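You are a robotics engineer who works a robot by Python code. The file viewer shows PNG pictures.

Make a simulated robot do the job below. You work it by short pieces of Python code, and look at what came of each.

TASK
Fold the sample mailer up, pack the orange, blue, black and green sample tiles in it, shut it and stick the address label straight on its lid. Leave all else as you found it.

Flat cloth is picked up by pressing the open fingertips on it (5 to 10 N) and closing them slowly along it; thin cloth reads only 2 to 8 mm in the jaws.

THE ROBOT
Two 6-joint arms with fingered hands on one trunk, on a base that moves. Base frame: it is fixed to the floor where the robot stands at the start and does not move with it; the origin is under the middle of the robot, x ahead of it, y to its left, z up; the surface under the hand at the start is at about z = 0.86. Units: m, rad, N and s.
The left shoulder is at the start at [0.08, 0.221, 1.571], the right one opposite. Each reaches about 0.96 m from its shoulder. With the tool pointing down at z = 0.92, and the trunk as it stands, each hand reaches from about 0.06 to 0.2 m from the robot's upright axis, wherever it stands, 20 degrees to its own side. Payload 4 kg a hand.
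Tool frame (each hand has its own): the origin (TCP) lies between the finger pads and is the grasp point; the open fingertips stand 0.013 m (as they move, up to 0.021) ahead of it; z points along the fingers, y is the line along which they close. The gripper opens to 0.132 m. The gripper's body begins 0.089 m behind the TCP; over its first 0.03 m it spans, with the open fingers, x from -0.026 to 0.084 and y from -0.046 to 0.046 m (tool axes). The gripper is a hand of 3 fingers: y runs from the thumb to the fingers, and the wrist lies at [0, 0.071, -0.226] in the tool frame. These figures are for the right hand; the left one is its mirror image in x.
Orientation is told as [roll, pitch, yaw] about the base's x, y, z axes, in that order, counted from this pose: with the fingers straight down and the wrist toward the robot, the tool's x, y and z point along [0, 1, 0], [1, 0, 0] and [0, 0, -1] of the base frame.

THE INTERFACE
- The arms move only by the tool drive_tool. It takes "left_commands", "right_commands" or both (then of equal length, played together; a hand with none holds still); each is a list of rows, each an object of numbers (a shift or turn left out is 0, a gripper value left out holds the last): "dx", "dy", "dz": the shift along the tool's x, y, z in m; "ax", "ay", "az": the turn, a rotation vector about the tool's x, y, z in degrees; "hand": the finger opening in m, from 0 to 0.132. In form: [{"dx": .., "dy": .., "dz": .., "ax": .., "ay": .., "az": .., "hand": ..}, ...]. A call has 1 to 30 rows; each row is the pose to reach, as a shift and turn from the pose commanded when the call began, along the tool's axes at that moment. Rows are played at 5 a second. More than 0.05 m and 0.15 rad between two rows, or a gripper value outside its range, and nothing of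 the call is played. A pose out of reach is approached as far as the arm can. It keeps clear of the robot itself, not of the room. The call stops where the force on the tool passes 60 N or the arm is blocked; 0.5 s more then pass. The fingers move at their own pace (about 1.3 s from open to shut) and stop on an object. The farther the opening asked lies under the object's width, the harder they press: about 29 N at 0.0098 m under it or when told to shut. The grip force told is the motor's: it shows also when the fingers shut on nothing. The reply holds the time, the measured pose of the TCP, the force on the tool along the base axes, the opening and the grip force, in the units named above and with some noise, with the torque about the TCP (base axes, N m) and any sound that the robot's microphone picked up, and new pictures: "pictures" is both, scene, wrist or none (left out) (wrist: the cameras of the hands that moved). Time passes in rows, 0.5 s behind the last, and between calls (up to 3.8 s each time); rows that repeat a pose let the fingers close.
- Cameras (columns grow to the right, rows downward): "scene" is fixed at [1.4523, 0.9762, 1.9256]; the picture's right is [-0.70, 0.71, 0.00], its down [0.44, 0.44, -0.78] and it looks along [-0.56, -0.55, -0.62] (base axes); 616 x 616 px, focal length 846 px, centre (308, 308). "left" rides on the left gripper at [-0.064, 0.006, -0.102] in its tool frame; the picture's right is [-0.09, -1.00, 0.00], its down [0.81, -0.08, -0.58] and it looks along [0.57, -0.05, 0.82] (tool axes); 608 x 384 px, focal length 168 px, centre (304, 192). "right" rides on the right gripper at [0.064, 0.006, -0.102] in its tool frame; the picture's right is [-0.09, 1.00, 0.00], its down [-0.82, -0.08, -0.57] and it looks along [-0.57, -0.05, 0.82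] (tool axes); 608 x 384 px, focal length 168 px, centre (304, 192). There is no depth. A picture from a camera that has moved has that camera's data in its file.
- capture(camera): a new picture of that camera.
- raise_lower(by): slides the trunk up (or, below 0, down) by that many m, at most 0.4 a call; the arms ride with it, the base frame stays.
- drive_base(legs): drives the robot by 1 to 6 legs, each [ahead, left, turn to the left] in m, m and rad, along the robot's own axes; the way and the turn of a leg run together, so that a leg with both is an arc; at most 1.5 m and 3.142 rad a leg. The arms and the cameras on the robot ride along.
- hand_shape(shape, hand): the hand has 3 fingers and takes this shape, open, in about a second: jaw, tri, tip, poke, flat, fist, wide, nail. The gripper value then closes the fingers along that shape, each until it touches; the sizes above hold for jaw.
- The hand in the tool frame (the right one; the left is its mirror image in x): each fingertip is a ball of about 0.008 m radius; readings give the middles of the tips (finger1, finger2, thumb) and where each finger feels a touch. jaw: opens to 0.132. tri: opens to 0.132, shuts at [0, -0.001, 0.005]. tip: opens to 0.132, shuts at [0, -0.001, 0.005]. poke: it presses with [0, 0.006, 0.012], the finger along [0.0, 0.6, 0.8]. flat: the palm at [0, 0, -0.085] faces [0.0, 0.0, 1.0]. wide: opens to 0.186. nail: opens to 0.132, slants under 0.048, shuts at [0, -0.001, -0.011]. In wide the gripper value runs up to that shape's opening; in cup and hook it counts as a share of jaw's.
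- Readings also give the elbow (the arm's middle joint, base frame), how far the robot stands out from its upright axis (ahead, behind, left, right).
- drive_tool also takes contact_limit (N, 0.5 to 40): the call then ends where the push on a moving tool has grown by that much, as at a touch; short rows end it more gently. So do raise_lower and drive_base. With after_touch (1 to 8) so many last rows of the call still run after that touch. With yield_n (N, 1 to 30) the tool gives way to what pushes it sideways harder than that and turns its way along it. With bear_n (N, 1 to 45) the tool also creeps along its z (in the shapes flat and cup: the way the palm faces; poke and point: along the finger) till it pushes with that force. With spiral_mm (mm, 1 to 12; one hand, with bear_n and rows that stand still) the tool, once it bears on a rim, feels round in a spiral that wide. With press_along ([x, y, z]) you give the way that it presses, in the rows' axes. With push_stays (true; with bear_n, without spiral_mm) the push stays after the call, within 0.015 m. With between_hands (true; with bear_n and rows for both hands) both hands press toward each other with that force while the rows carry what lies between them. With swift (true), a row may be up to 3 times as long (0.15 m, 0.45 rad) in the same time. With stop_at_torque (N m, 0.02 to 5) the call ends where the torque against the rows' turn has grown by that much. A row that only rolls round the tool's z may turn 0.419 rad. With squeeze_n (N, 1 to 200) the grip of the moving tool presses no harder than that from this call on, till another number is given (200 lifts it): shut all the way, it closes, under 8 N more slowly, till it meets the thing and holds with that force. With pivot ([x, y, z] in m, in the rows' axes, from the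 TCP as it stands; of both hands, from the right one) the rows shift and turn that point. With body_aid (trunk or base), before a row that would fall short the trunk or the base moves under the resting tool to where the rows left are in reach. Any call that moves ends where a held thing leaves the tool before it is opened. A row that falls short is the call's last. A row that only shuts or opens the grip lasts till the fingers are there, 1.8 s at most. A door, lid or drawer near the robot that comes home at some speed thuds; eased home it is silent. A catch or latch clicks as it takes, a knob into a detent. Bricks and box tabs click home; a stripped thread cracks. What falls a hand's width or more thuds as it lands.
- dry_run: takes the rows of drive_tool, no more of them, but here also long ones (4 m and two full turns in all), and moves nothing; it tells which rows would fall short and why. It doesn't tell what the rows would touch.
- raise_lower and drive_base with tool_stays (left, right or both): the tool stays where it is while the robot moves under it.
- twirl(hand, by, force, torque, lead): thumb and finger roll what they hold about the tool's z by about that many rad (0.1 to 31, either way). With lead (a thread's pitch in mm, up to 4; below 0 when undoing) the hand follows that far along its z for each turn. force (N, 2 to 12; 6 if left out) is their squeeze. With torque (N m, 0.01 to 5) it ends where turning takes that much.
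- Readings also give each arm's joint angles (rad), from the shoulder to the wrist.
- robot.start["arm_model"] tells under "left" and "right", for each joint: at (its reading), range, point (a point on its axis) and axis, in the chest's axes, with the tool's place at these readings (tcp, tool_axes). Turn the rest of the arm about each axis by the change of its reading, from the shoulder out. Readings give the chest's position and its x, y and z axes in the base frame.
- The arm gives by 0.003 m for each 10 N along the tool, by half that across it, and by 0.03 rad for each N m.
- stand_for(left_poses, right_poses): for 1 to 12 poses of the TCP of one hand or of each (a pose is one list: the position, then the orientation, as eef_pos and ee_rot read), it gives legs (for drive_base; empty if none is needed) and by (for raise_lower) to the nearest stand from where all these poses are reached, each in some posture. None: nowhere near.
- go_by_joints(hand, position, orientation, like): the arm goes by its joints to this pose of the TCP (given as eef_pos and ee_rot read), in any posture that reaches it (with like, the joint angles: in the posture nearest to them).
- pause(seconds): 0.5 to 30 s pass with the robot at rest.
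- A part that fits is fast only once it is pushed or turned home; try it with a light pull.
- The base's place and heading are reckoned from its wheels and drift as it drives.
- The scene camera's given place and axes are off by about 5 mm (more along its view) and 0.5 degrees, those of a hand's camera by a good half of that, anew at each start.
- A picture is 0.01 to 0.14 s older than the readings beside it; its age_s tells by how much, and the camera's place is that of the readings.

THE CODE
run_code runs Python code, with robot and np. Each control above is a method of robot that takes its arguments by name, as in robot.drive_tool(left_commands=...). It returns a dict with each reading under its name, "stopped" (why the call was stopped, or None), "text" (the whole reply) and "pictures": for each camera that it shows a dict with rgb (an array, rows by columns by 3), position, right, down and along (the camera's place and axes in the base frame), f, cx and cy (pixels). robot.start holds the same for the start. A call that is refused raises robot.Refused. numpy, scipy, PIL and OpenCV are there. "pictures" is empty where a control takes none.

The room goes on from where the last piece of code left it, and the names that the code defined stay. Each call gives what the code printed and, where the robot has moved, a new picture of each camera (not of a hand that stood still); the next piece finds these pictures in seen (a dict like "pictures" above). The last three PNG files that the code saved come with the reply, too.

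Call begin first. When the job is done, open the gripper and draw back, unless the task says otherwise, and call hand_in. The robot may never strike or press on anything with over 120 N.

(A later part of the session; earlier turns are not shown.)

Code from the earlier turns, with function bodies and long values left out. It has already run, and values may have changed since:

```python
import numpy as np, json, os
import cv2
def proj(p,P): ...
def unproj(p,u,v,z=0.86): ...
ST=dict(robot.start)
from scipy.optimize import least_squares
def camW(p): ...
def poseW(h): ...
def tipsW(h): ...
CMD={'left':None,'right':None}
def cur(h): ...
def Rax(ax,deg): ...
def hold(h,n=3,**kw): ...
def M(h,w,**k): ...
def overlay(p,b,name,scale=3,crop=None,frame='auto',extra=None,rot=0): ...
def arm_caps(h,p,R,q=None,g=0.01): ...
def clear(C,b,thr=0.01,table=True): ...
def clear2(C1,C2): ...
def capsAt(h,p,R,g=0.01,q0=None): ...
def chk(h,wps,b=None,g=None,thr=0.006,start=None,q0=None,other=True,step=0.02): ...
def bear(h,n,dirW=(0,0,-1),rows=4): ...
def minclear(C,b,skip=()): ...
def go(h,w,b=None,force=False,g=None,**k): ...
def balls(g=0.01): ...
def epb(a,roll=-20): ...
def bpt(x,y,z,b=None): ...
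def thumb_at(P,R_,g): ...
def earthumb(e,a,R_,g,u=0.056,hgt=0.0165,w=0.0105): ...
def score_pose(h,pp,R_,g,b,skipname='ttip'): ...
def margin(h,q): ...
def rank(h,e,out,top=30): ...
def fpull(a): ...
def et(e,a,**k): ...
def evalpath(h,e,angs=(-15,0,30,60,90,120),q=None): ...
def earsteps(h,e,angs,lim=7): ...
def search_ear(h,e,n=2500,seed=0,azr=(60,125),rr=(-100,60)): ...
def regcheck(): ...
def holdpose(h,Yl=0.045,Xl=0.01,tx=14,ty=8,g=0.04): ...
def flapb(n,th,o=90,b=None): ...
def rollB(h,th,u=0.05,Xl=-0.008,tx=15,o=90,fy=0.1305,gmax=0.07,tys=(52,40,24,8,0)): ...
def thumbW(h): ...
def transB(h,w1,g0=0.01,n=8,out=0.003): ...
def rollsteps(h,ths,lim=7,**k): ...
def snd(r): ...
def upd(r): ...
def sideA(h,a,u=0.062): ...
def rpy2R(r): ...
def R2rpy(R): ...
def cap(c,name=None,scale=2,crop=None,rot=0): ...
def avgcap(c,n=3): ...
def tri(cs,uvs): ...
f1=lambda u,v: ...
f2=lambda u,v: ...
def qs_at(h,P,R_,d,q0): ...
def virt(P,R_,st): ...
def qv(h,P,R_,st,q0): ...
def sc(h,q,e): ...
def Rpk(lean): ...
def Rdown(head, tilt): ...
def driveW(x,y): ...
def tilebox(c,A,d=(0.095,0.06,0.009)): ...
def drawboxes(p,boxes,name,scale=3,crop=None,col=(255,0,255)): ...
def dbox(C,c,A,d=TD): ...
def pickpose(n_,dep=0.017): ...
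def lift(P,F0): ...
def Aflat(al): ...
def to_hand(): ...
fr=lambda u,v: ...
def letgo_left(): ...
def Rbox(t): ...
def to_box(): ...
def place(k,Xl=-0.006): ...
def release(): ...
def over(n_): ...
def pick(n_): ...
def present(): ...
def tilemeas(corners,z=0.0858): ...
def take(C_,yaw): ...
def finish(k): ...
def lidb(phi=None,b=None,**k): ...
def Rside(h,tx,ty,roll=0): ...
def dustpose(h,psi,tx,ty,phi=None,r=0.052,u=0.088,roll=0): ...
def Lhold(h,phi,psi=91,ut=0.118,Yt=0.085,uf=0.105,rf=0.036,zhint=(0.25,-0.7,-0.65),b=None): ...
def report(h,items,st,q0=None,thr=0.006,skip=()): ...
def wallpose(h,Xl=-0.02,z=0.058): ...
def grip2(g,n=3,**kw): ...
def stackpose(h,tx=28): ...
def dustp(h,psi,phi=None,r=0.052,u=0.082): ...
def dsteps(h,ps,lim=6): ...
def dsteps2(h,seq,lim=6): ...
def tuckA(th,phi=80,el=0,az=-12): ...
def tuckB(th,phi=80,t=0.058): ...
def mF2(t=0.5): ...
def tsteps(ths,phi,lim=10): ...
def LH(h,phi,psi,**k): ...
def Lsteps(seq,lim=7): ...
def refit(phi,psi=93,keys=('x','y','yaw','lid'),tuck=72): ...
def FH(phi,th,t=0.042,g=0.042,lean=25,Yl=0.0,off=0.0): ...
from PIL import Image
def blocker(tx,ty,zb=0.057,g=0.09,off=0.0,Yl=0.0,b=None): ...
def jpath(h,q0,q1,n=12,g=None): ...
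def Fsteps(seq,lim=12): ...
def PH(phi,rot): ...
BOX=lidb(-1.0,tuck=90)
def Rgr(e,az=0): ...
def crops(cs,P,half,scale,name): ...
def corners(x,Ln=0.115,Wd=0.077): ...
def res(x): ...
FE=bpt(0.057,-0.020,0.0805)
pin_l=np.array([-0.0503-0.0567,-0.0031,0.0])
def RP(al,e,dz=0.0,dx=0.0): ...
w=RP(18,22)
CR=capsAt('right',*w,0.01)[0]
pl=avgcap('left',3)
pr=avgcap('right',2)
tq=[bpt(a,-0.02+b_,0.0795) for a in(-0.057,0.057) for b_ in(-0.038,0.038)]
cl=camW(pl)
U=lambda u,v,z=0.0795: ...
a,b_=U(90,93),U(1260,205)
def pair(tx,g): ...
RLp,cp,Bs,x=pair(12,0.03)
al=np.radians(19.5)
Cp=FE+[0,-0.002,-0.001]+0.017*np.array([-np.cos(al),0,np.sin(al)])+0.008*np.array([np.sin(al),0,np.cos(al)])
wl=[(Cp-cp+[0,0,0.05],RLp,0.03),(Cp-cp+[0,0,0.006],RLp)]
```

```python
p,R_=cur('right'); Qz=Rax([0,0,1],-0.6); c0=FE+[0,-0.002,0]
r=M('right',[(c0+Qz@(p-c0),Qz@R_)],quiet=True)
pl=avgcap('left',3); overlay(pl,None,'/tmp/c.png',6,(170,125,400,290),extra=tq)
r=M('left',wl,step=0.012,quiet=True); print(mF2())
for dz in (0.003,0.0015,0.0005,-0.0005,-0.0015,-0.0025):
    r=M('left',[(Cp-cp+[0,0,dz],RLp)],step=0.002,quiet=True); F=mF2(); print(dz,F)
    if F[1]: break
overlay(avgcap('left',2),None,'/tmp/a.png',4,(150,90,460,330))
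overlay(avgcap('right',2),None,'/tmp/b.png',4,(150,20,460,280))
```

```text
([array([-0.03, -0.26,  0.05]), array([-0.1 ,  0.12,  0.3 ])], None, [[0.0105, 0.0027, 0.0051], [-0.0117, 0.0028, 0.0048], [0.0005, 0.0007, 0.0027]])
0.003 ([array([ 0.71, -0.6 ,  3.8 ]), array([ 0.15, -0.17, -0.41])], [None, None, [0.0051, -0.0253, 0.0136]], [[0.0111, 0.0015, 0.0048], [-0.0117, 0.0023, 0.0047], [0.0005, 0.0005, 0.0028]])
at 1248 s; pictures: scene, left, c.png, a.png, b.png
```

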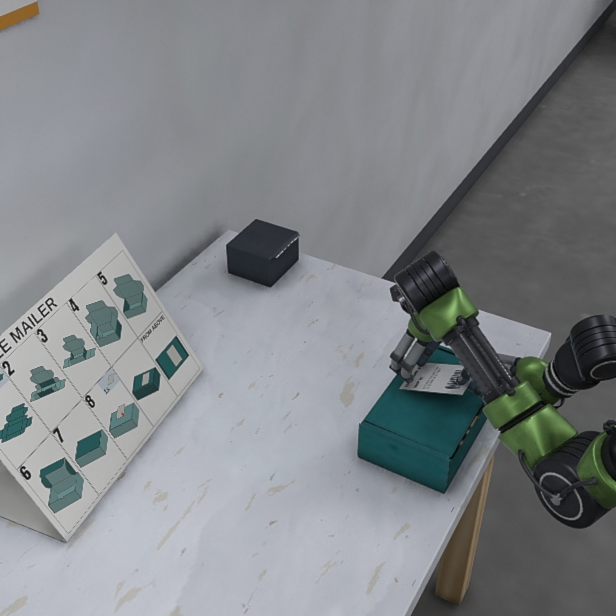

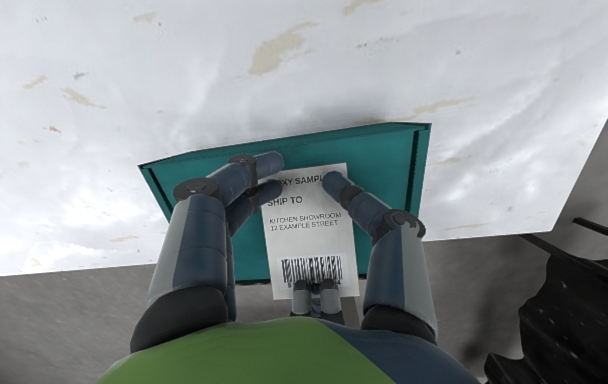

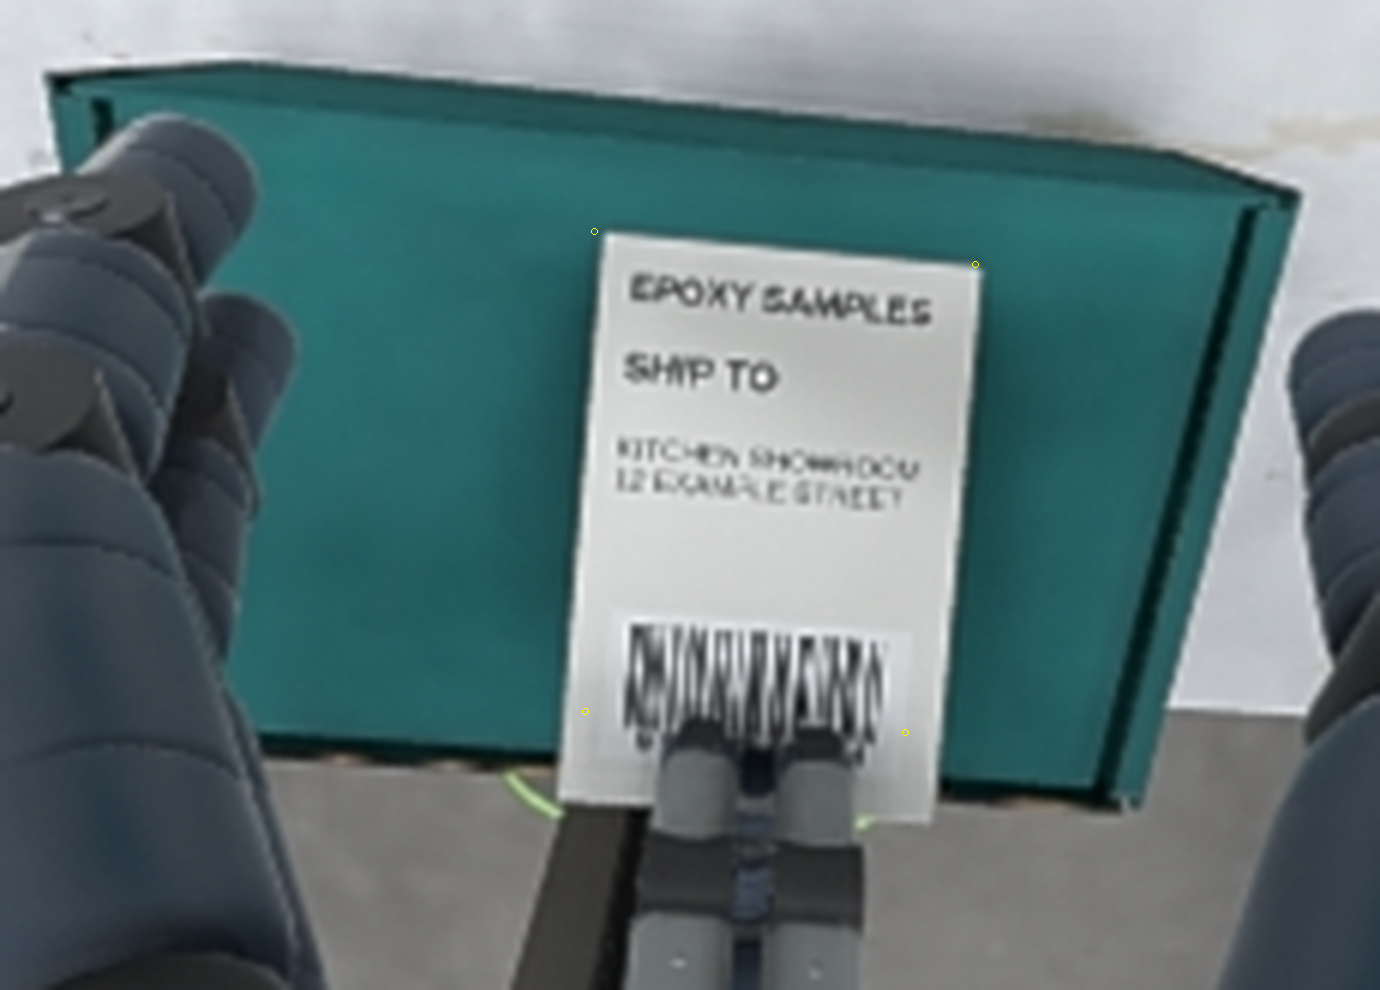

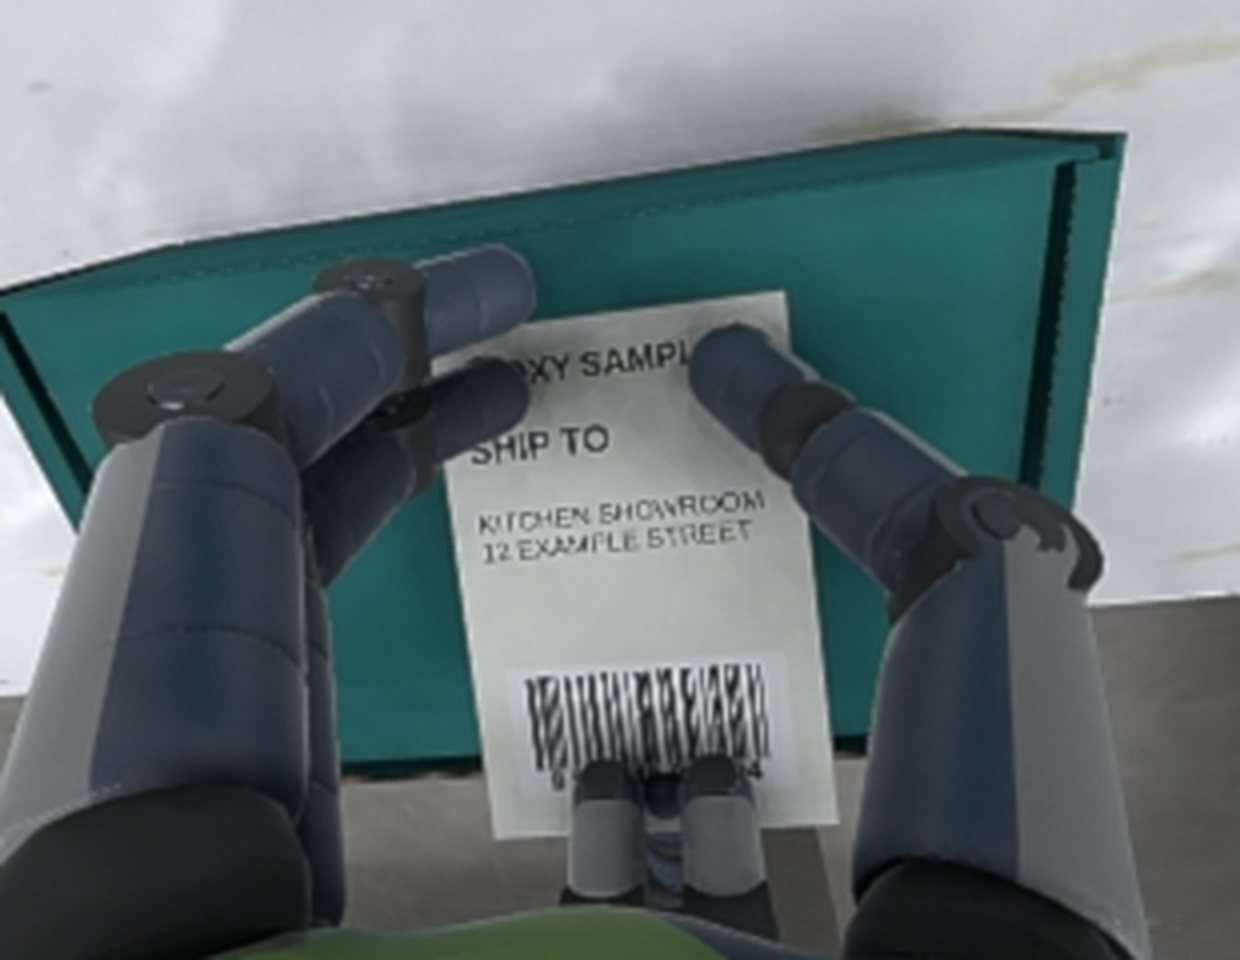

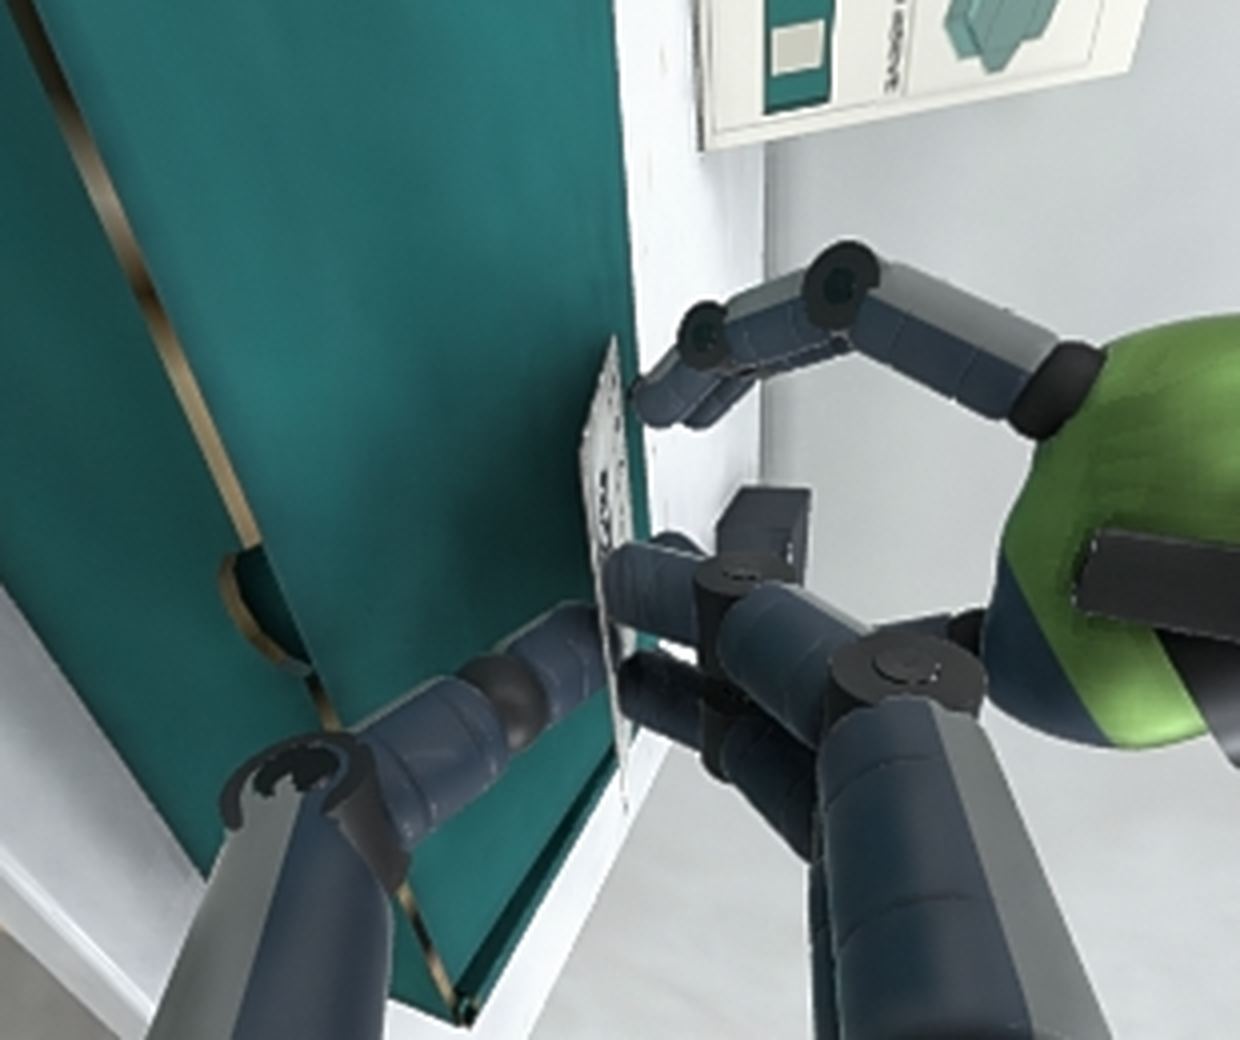

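```python
p,R_=cur('left'); c0=p+R_@balls(0.03)[2]
for ang,up in ((-2.5,0.001),(-3.5,0.001),(-4.5,0.001)):
    Qx=Rax([1,0,0],ang)
    r=M('left',[(c0+Qx@(p-c0)+[0,0,up],Qx@R_)],quiet=True); F=mF2(); print(ang,F,tipsW('left').round(4).tolist())
    if F[1] and (F[1][0] is not None or F[1][1] is not None): break
r=bear('left',2.0); print(mF2())
```

```text
-2.5 ([array([0.3 , 0.84, 3.  ]), array([-0.49,  0.14, -0.63])], [None, [0.0159, 0.0225, 0.0145], [0.0054, -0.0261, 0.0152]], [[0.0108, 0.0027, 0.0047], [-0.0119, 0.0021, 0.0046], [0.0003, 0.0017, 0.0026]]) [[-0.0397, 0.0492, 0.0996], [-0.0625, 0.0552, 0.0942], [-0.0613, 0.0059, 0.0958]]
left pW [-0.0573  0.0312  0.1023] y [0.23 0.97 0.03] z [ 0.21 -0.02 -0.98] F [1.4 1.3 2.2] gap 0.028 gf 0.0 q [-0.38  0.38  0.    1.72  0.64 -1.74  1.85]
([array([0.89, 0.08, 3.81]), array([-0.55,  0.04, -0.03])], [None, [0.0167, 0.0223, 0.0148], None], [[0.0108, 0.0014, 0.0055], [-0.0113, 0.0025, 0.005], [0.0004, 0.0008, 0.0027]])
at 1251 s; pictures: scene
```

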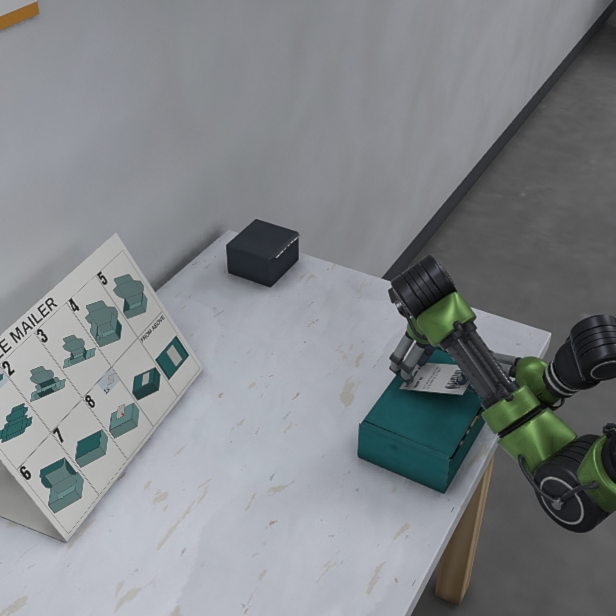

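```python
p,R_=poseW('left'); CMD['left']=None; p,R_=cur('left'); c0=p+R_@balls(0.03)[2]*0+cp; Qx=Rax([1,0,0],0.9)
r=M('left',[(c0+Qx@(p-c0),Qx@R_)],quiet=True); print(mF2())
r=bear('left',2.0); print(mF2())
p,R_=cur('right')
r=M('right',[(p+[0,0,0.001],R_,0.008)]*3,quiet=True); print(mF2(1.0),ST['right_finger_gap'])
overlay(avgcap('right',2),None,'/tmp/b.png',4,(150,20,460,280))
overlay(avgcap('left',2),None,'/tmp/a.png',4,(150,90,460,330))
```

```text
([array([ 0.23, -0.2 ,  0.39]), array([-0.15, -0.35, -0.19])], None, [[0.011, 0.0021, 0.0056], [-0.0124, 0.0019, 0.005], [0.0002, 0.0011, 0.0035]])
left pW [-0.0565  0.0311  0.1016] y [0.23 0.97 0.05] z [ 0.21 -0.   -0.98] F [0.8 0.5 3.8] gap 0.0303 gf 0.0 q [-0.39  0.38  0.    1.71  0.63 -1.74  1.85]
([array([0.06, 0.37, 3.71]), array([-0.28, -0.07, -0.01])], [None, None, [0.0052, -0.0258, 0.0153]], [[0.0109, 0.0019, 0.0046], [-0.0127, 0.0012, 0.0048], [-0.0003, 0.0007, 0.0027]])
([array([0.83, 0.05, 1.51]), array([-0.1 ,  0.02,  0.04])], [None, None, [0.0059, -0.0265, 0.0139]], None) 0.0066
at 1256 s; pictures: scene, right, b.png, a.png
```

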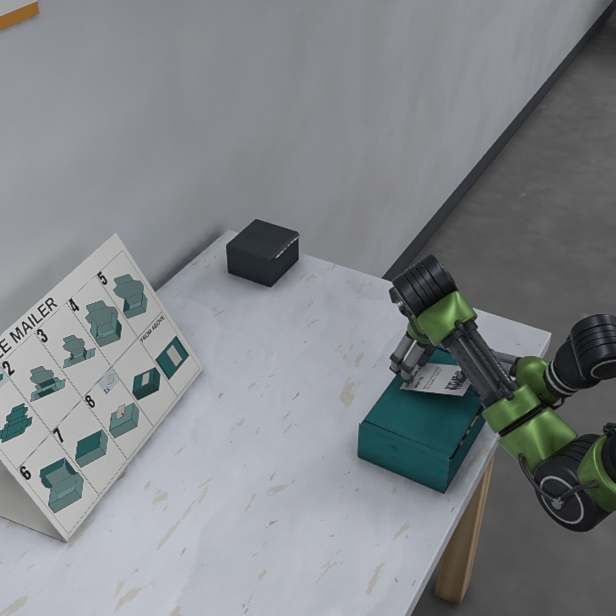

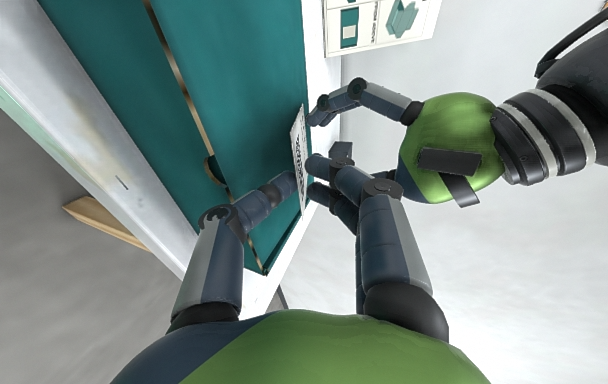

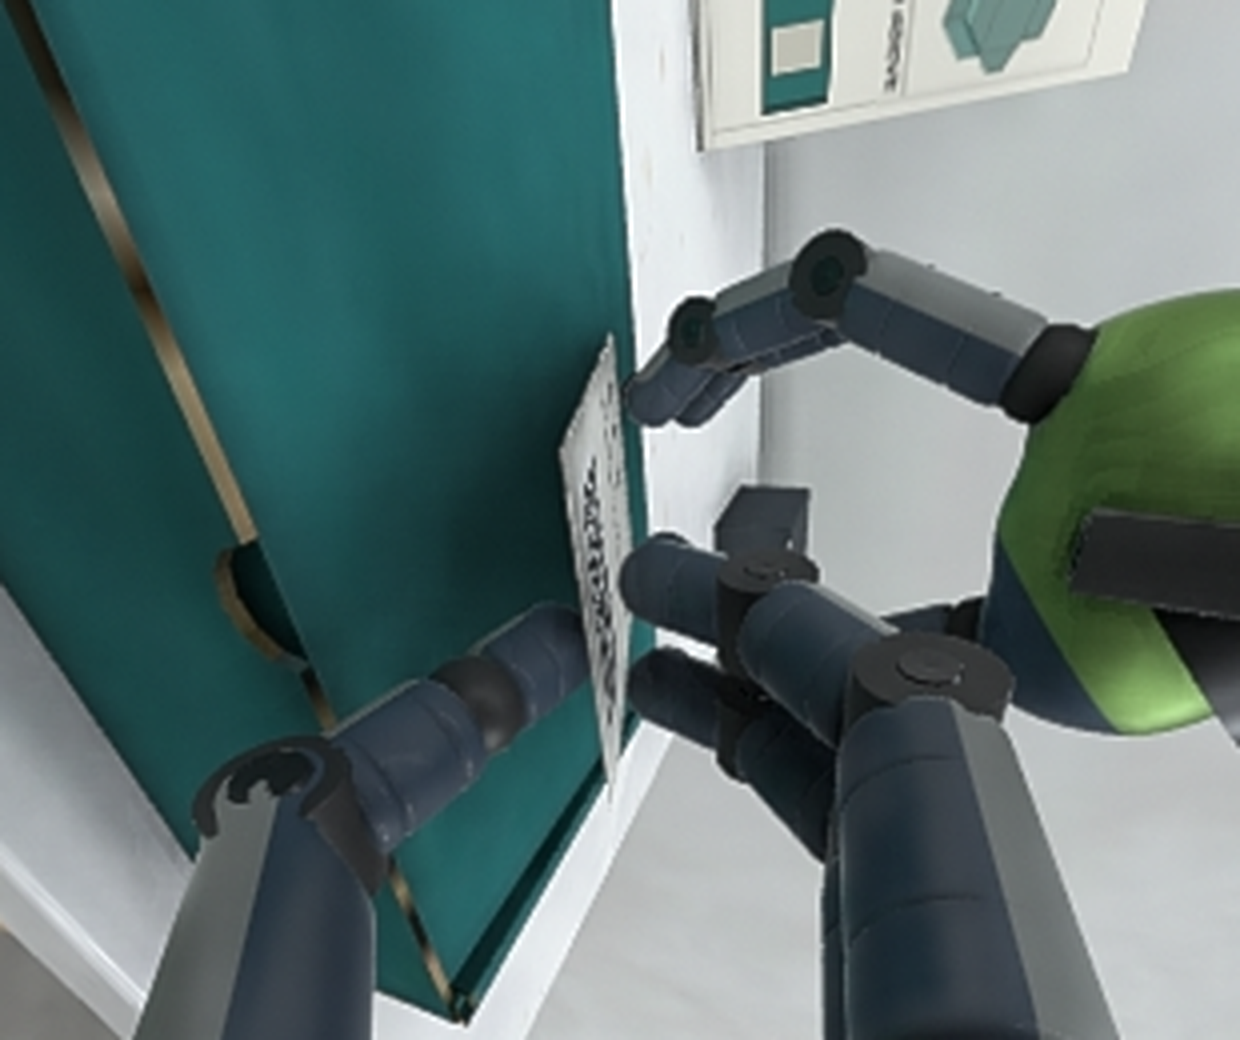

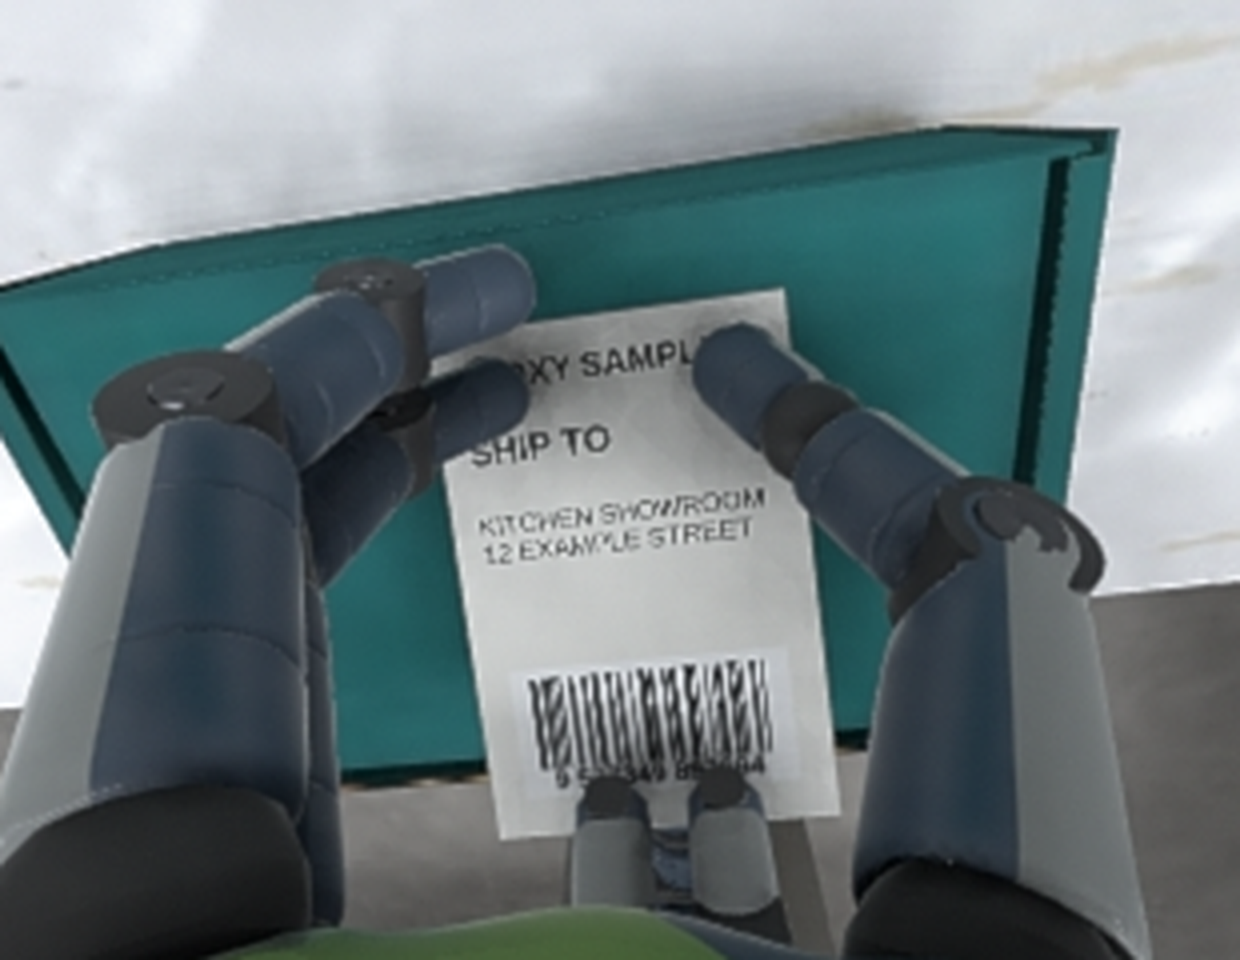

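```python
p,R_=cur('right')
r=M('right',[(p+[-0.007,0,-0.001],R_)],step=0.002,quiet=True); print(mF2())
r=M('right',[(p+[-0.015,0,-0.001],R_)],step=0.002,quiet=True); print(mF2())
overlay(avgcap('right',2),None,'/tmp/c.png',4,(150,20,460,280))
r=M('right',[(p+[-0.04,0,0.003],R_)],step=0.005,quiet=True); print(mF2(2.0))
overlay(avgcap('right',2),None,'/tmp/b.png',4,(150,20,460,280))
overlay(avgcap('left',2),None,'/tmp/a.png',4,(150,90,460,330))
```

```text
([array([-0.07,  0.06,  0.95]), array([0.06, 0.46, 0.04])], [None, None, [0.0045, -0.027, 0.0143]], None)
([array([ 0.18, -0.04,  0.77]), array([-0.26, -0.05, -0.19])], [None, None, [0.0044, -0.0264, 0.0134]], None)
([array([-0.63, -0.35,  1.52]), array([ 0.13, -0.05, -0.03])], [None, None, [0.0048, -0.0254, 0.0151]], None)
at 1264 s; pictures: scene, right, left, c.png, b.png, a.png
```

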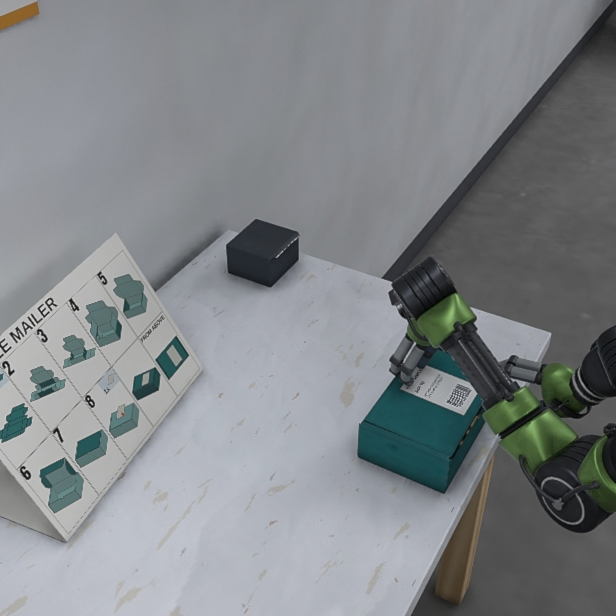

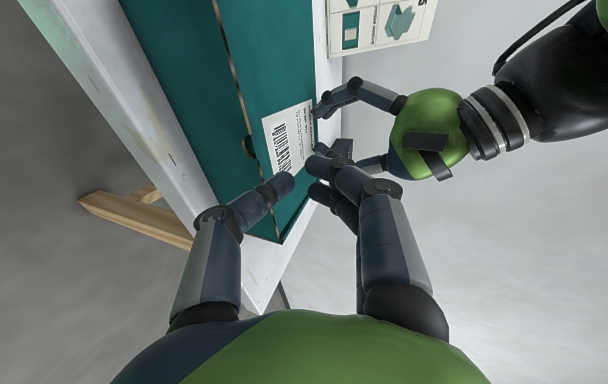

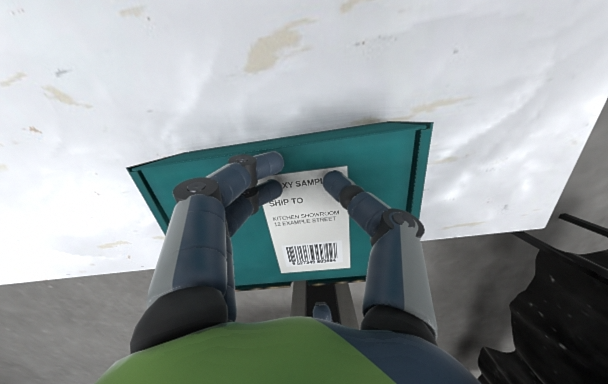

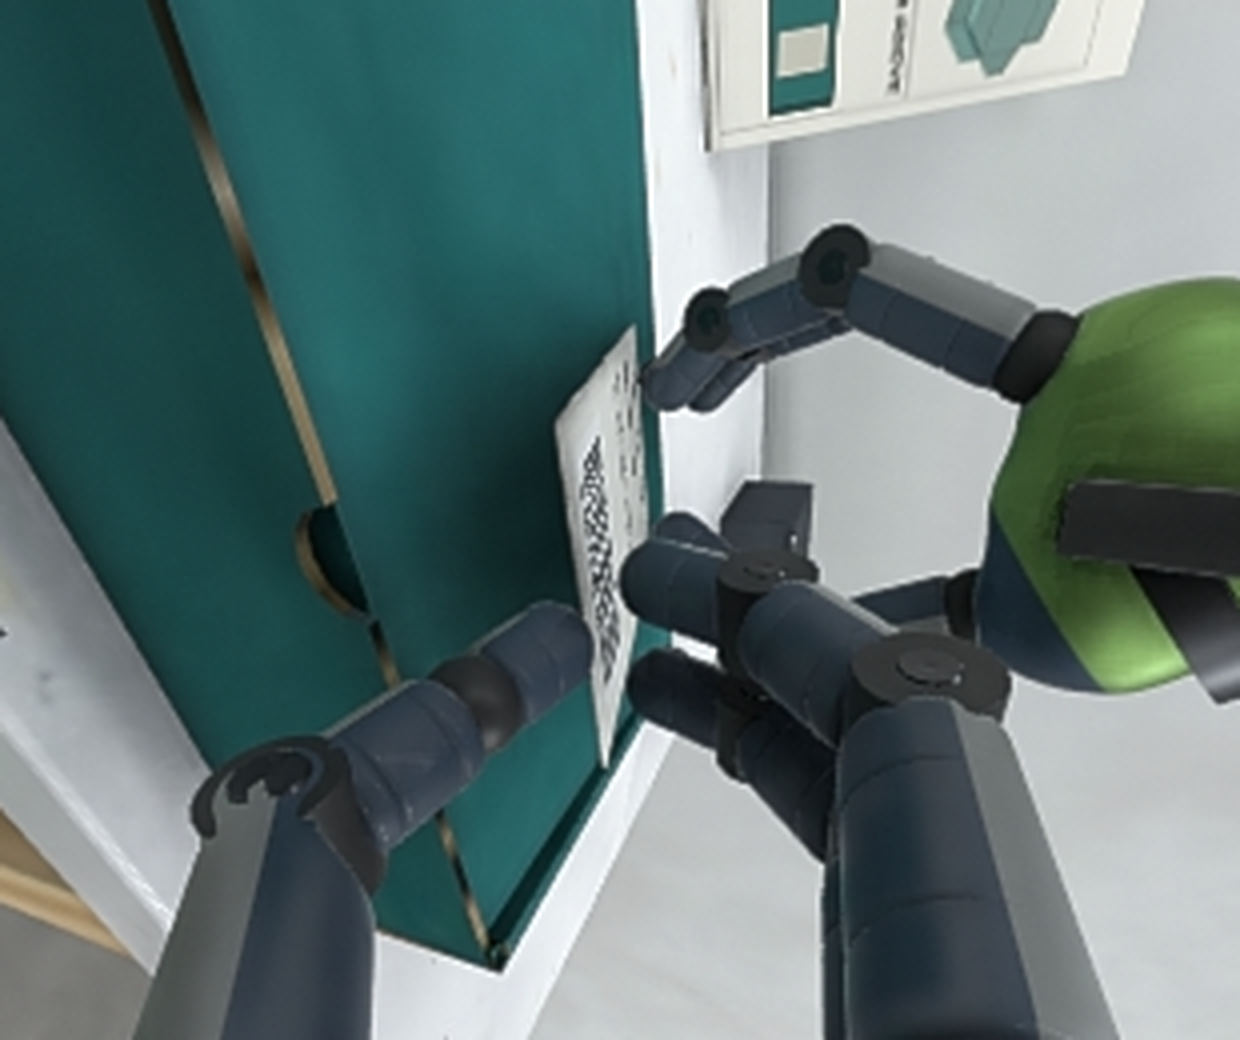

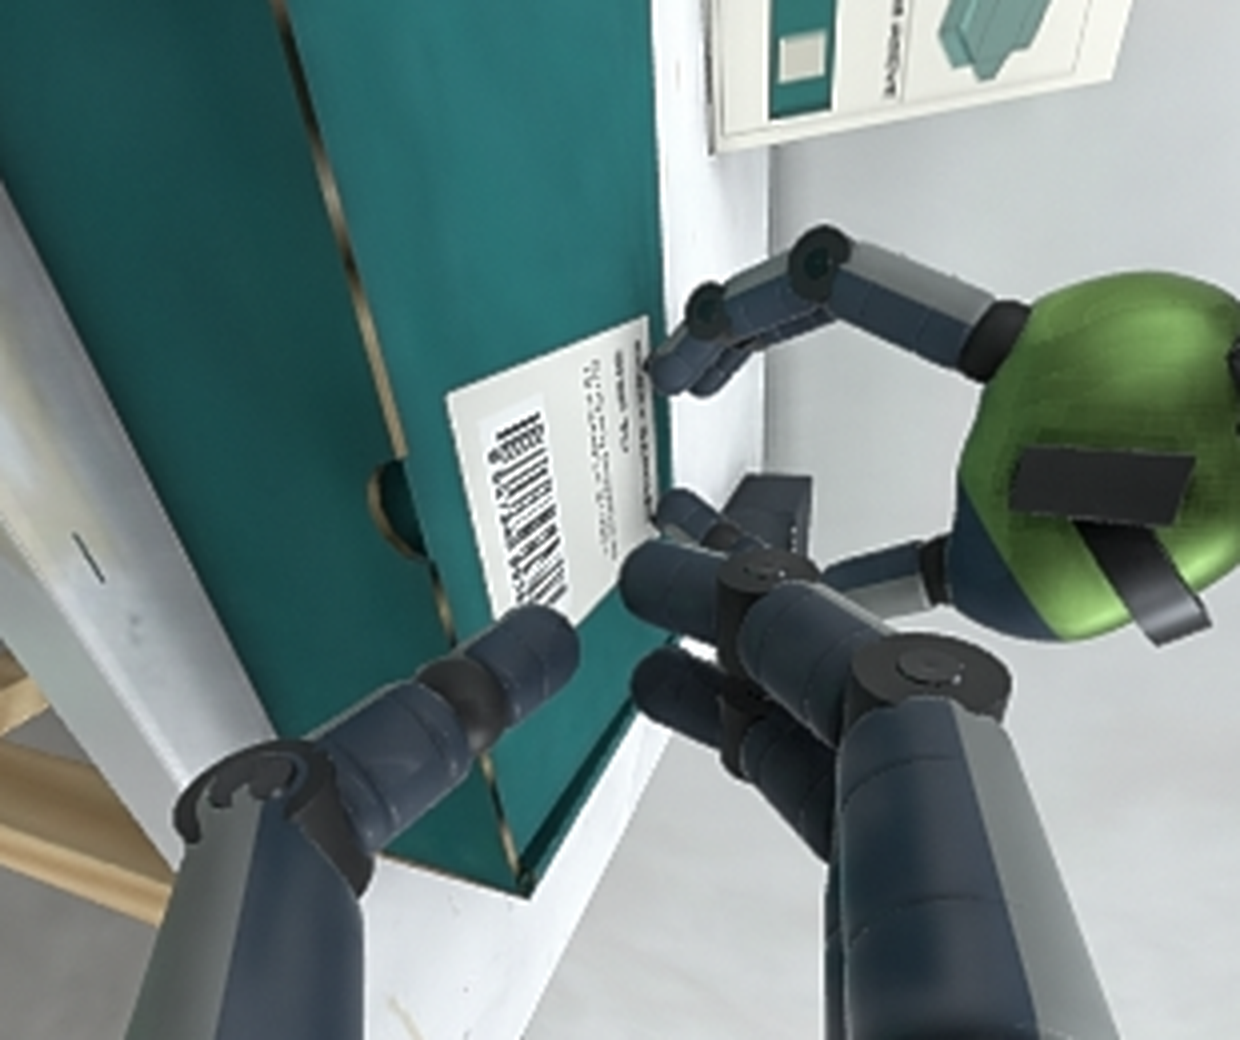

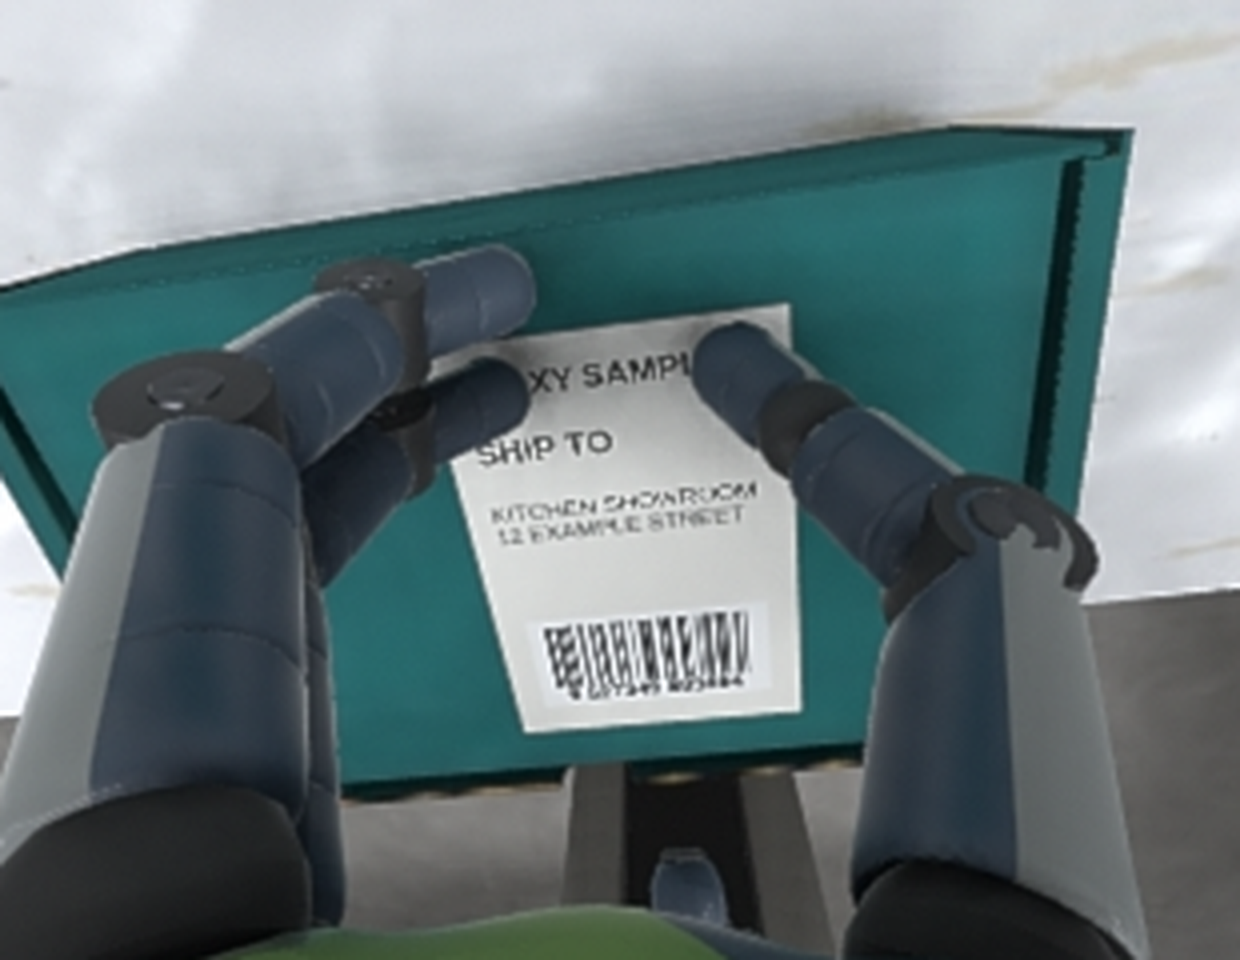

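```python
pl=avgcap('left',3); cl=camW(pl)
def rect_view(c,z,name,cx=-0.106,cy=0.054,hx=0.1,hy=0.14,s=4500):
    Hh,Ww=int(2*hx*s),int(2*hy*s); vv,uu=np.mgrid[0:Hh,0:Ww]
    P=np.stack([cx+hx-(vv+0.5)/s,cy+hy-(uu+0.5)/s,z+0*vv],-1).astype(float); uv=proj(c,P).astype(np.float32)-0.5
    im=cv2.remap(c['rgb'],uv[...,0],uv[...,1],cv2.INTER_CUBIC); Image.fromarray(im).save(name); return im
im=rect_view(cl,0.0795,'/tmp/a.png')
p,R_=cur('right')
wr=[(p+[-0.01,-0.03,0.03],R_,0.04),(np.array([-0.12,-0.19,0.2]),Rgr(15,0))]
go('right',wr,step=0.02,quiet=True); print(mF2())
```

```text
right ikerr 0.0 jump 0.09 qend [ 0.12 -0.31  0.    2.51  0.06 -1.59 -0.08] hits {} other ('cam', 'fore2', 0.013)
([array([ 0.07, -0.45,  2.04]), array([-0.05,  0.05, -0.18])], [None, [0.0162, 0.023, 0.0153], [0.0045, -0.0261, 0.0146]], None)
at 1269 s; pictures: scene, right, a.png
```

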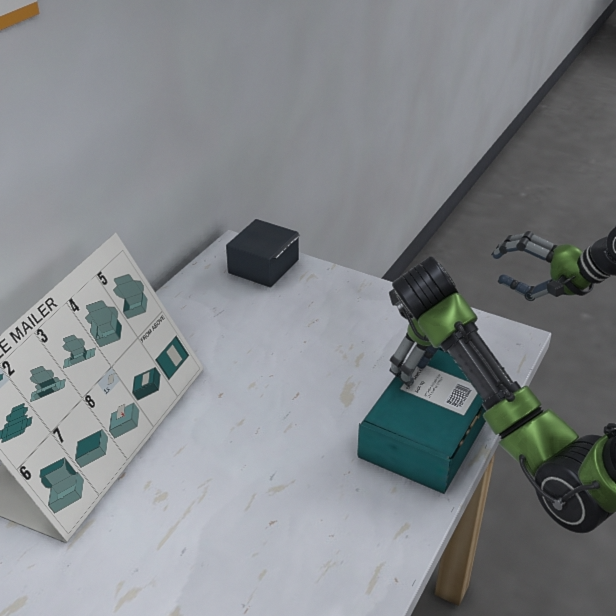

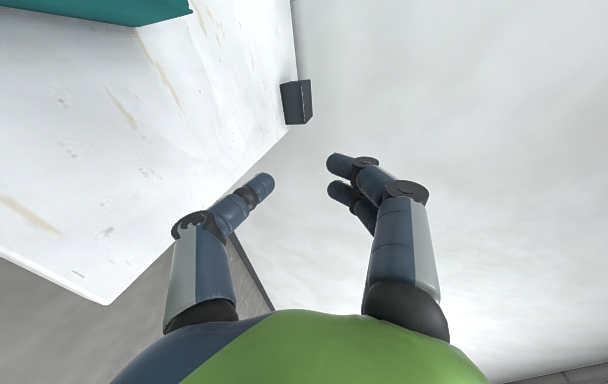

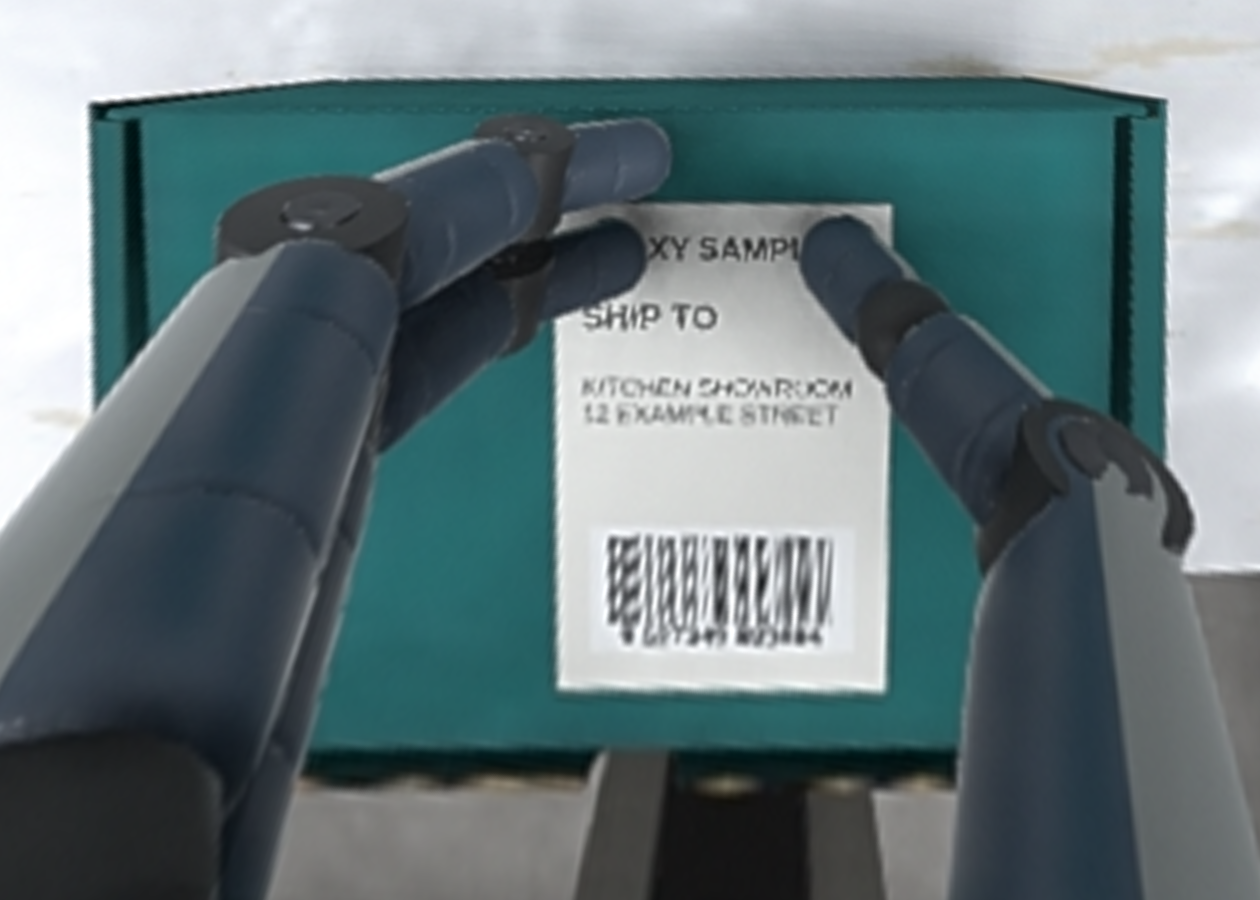

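```python
r=bear('left',9.0,rows=8); print(mF2(1.0))
CMD['left']=None; p,R_=cur('left'); Rpress=R_
tip0=tipsW('left'); mid=(tip0[1]+tip0[2])/2; print(mid, p)
offs_=p-mid; zc=mid[2]
M('left',[(p+[0,0,0.012],R_)],step=0.006,quiet=True)
def press_at(X,Y,n=9,R_=None,off=None):
    P=np.array([X,Y,zc])+offs_
    M('left',[(cur('left')[0]*[1,1,0]+[0,0,P[2]+0.012],Rpress),(P+[0,0,0.012],Rpress),(P+[0,0,0.003],Rpress)],step=0.012,quiet=True)
    M('left',[(P-[0,0,0.006],Rpress)],step=0.002,contact_limit=2.5,quiet=True)
    R_=poseW('left')[1]; d=R_.T@np.array([0,0,-1.0])
    hold('left',7,bear_n=n,press_along=[float(x) for x in d]); F=mF2(0.8)
    print((X,Y),F[0][0],[t is not None for t in F[1] or []],tipsW('left')[1:].round(4).tolist())
    CMD['left']=None; M('left',[(P+[0,0,0.012],Rpress)],step=0.006,quiet=True)
for X in (-0.086,-0.109,-0.132,-0.155): press_at(X,0.0335)
overlay(avgcap('left',2),None,'/tmp/a.png',3,(100,30,500,330))
```

```text
left pW [-0.0565  0.0292  0.0971] y [0.23 0.97 0.05] z [ 0.21 -0.   -0.98] F [-1.9 -0.3 10.5] gap 0.0302 gf 0.0 q [-0.39  0.37  0.    1.7   0.63 -1.73  1.84]
([array([-1.97, -0.23,  9.75]), array([ 0.26, -0.13,  0.19])], [None, [0.0159, 0.0225, 0.0147], [0.0051, -0.0263, 0.0155]], None)
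[-0.06125421  0.02993735  0.09207639] [-0.05649457  0.02924258  0.0975    ]
stop: stopped in row 3 (left hand): the force on the tool changed by as much [(array([-0.0839,  0.0344,  0.096 ]), array([ 0.9, -0. ,  1.1]))]
(-0.086, 0.0335) [-2.28  0.31  9.04] [False, True, True] [[-0.0888, 0.0594, 0.09], [-0.0885, 0.0107, 0.0908]]
stop: stopped in row 3 (left hand): the force on the tool changed by as much [(array([-0.1019,  0.0319,  0.0959]), array([-0.4,  1.1, -0.2]))]
(-0.109, 0.0335) [-0.42  0.62 11.76] [False, True, True] [[-0.1088, 0.057, 0.0901], [-0.1085, 0.0085, 0.0907]]
stop: stopped in row 3 (left hand): the force on the tool changed by as much [(array([-0.1274,  0.0346,  0.0949]), array([0.1, 0.2, 1.2]))]
(-0.132, 0.0335) [-1.82  0.65  9.11] [False, True, True] [[-0.1327, 0.0591, 0.0885], [-0.132, 0.0108, 0.0893]]
stop: stopped in row 4 (left hand): the force on the tool changed by as much [(array([-0.1486,  0.031 ,  0.0949]), array([-0.7,  1.1,  2. ]))]
(-0.155, 0.0335) [-1.37 -0.5  10.66] [False, True, True] [[-0.1548, 0.0559, 0.0872], [-0.1535, 0.008, 0.0877]]
at 1298 s; pictures: scene, left, a.png
```

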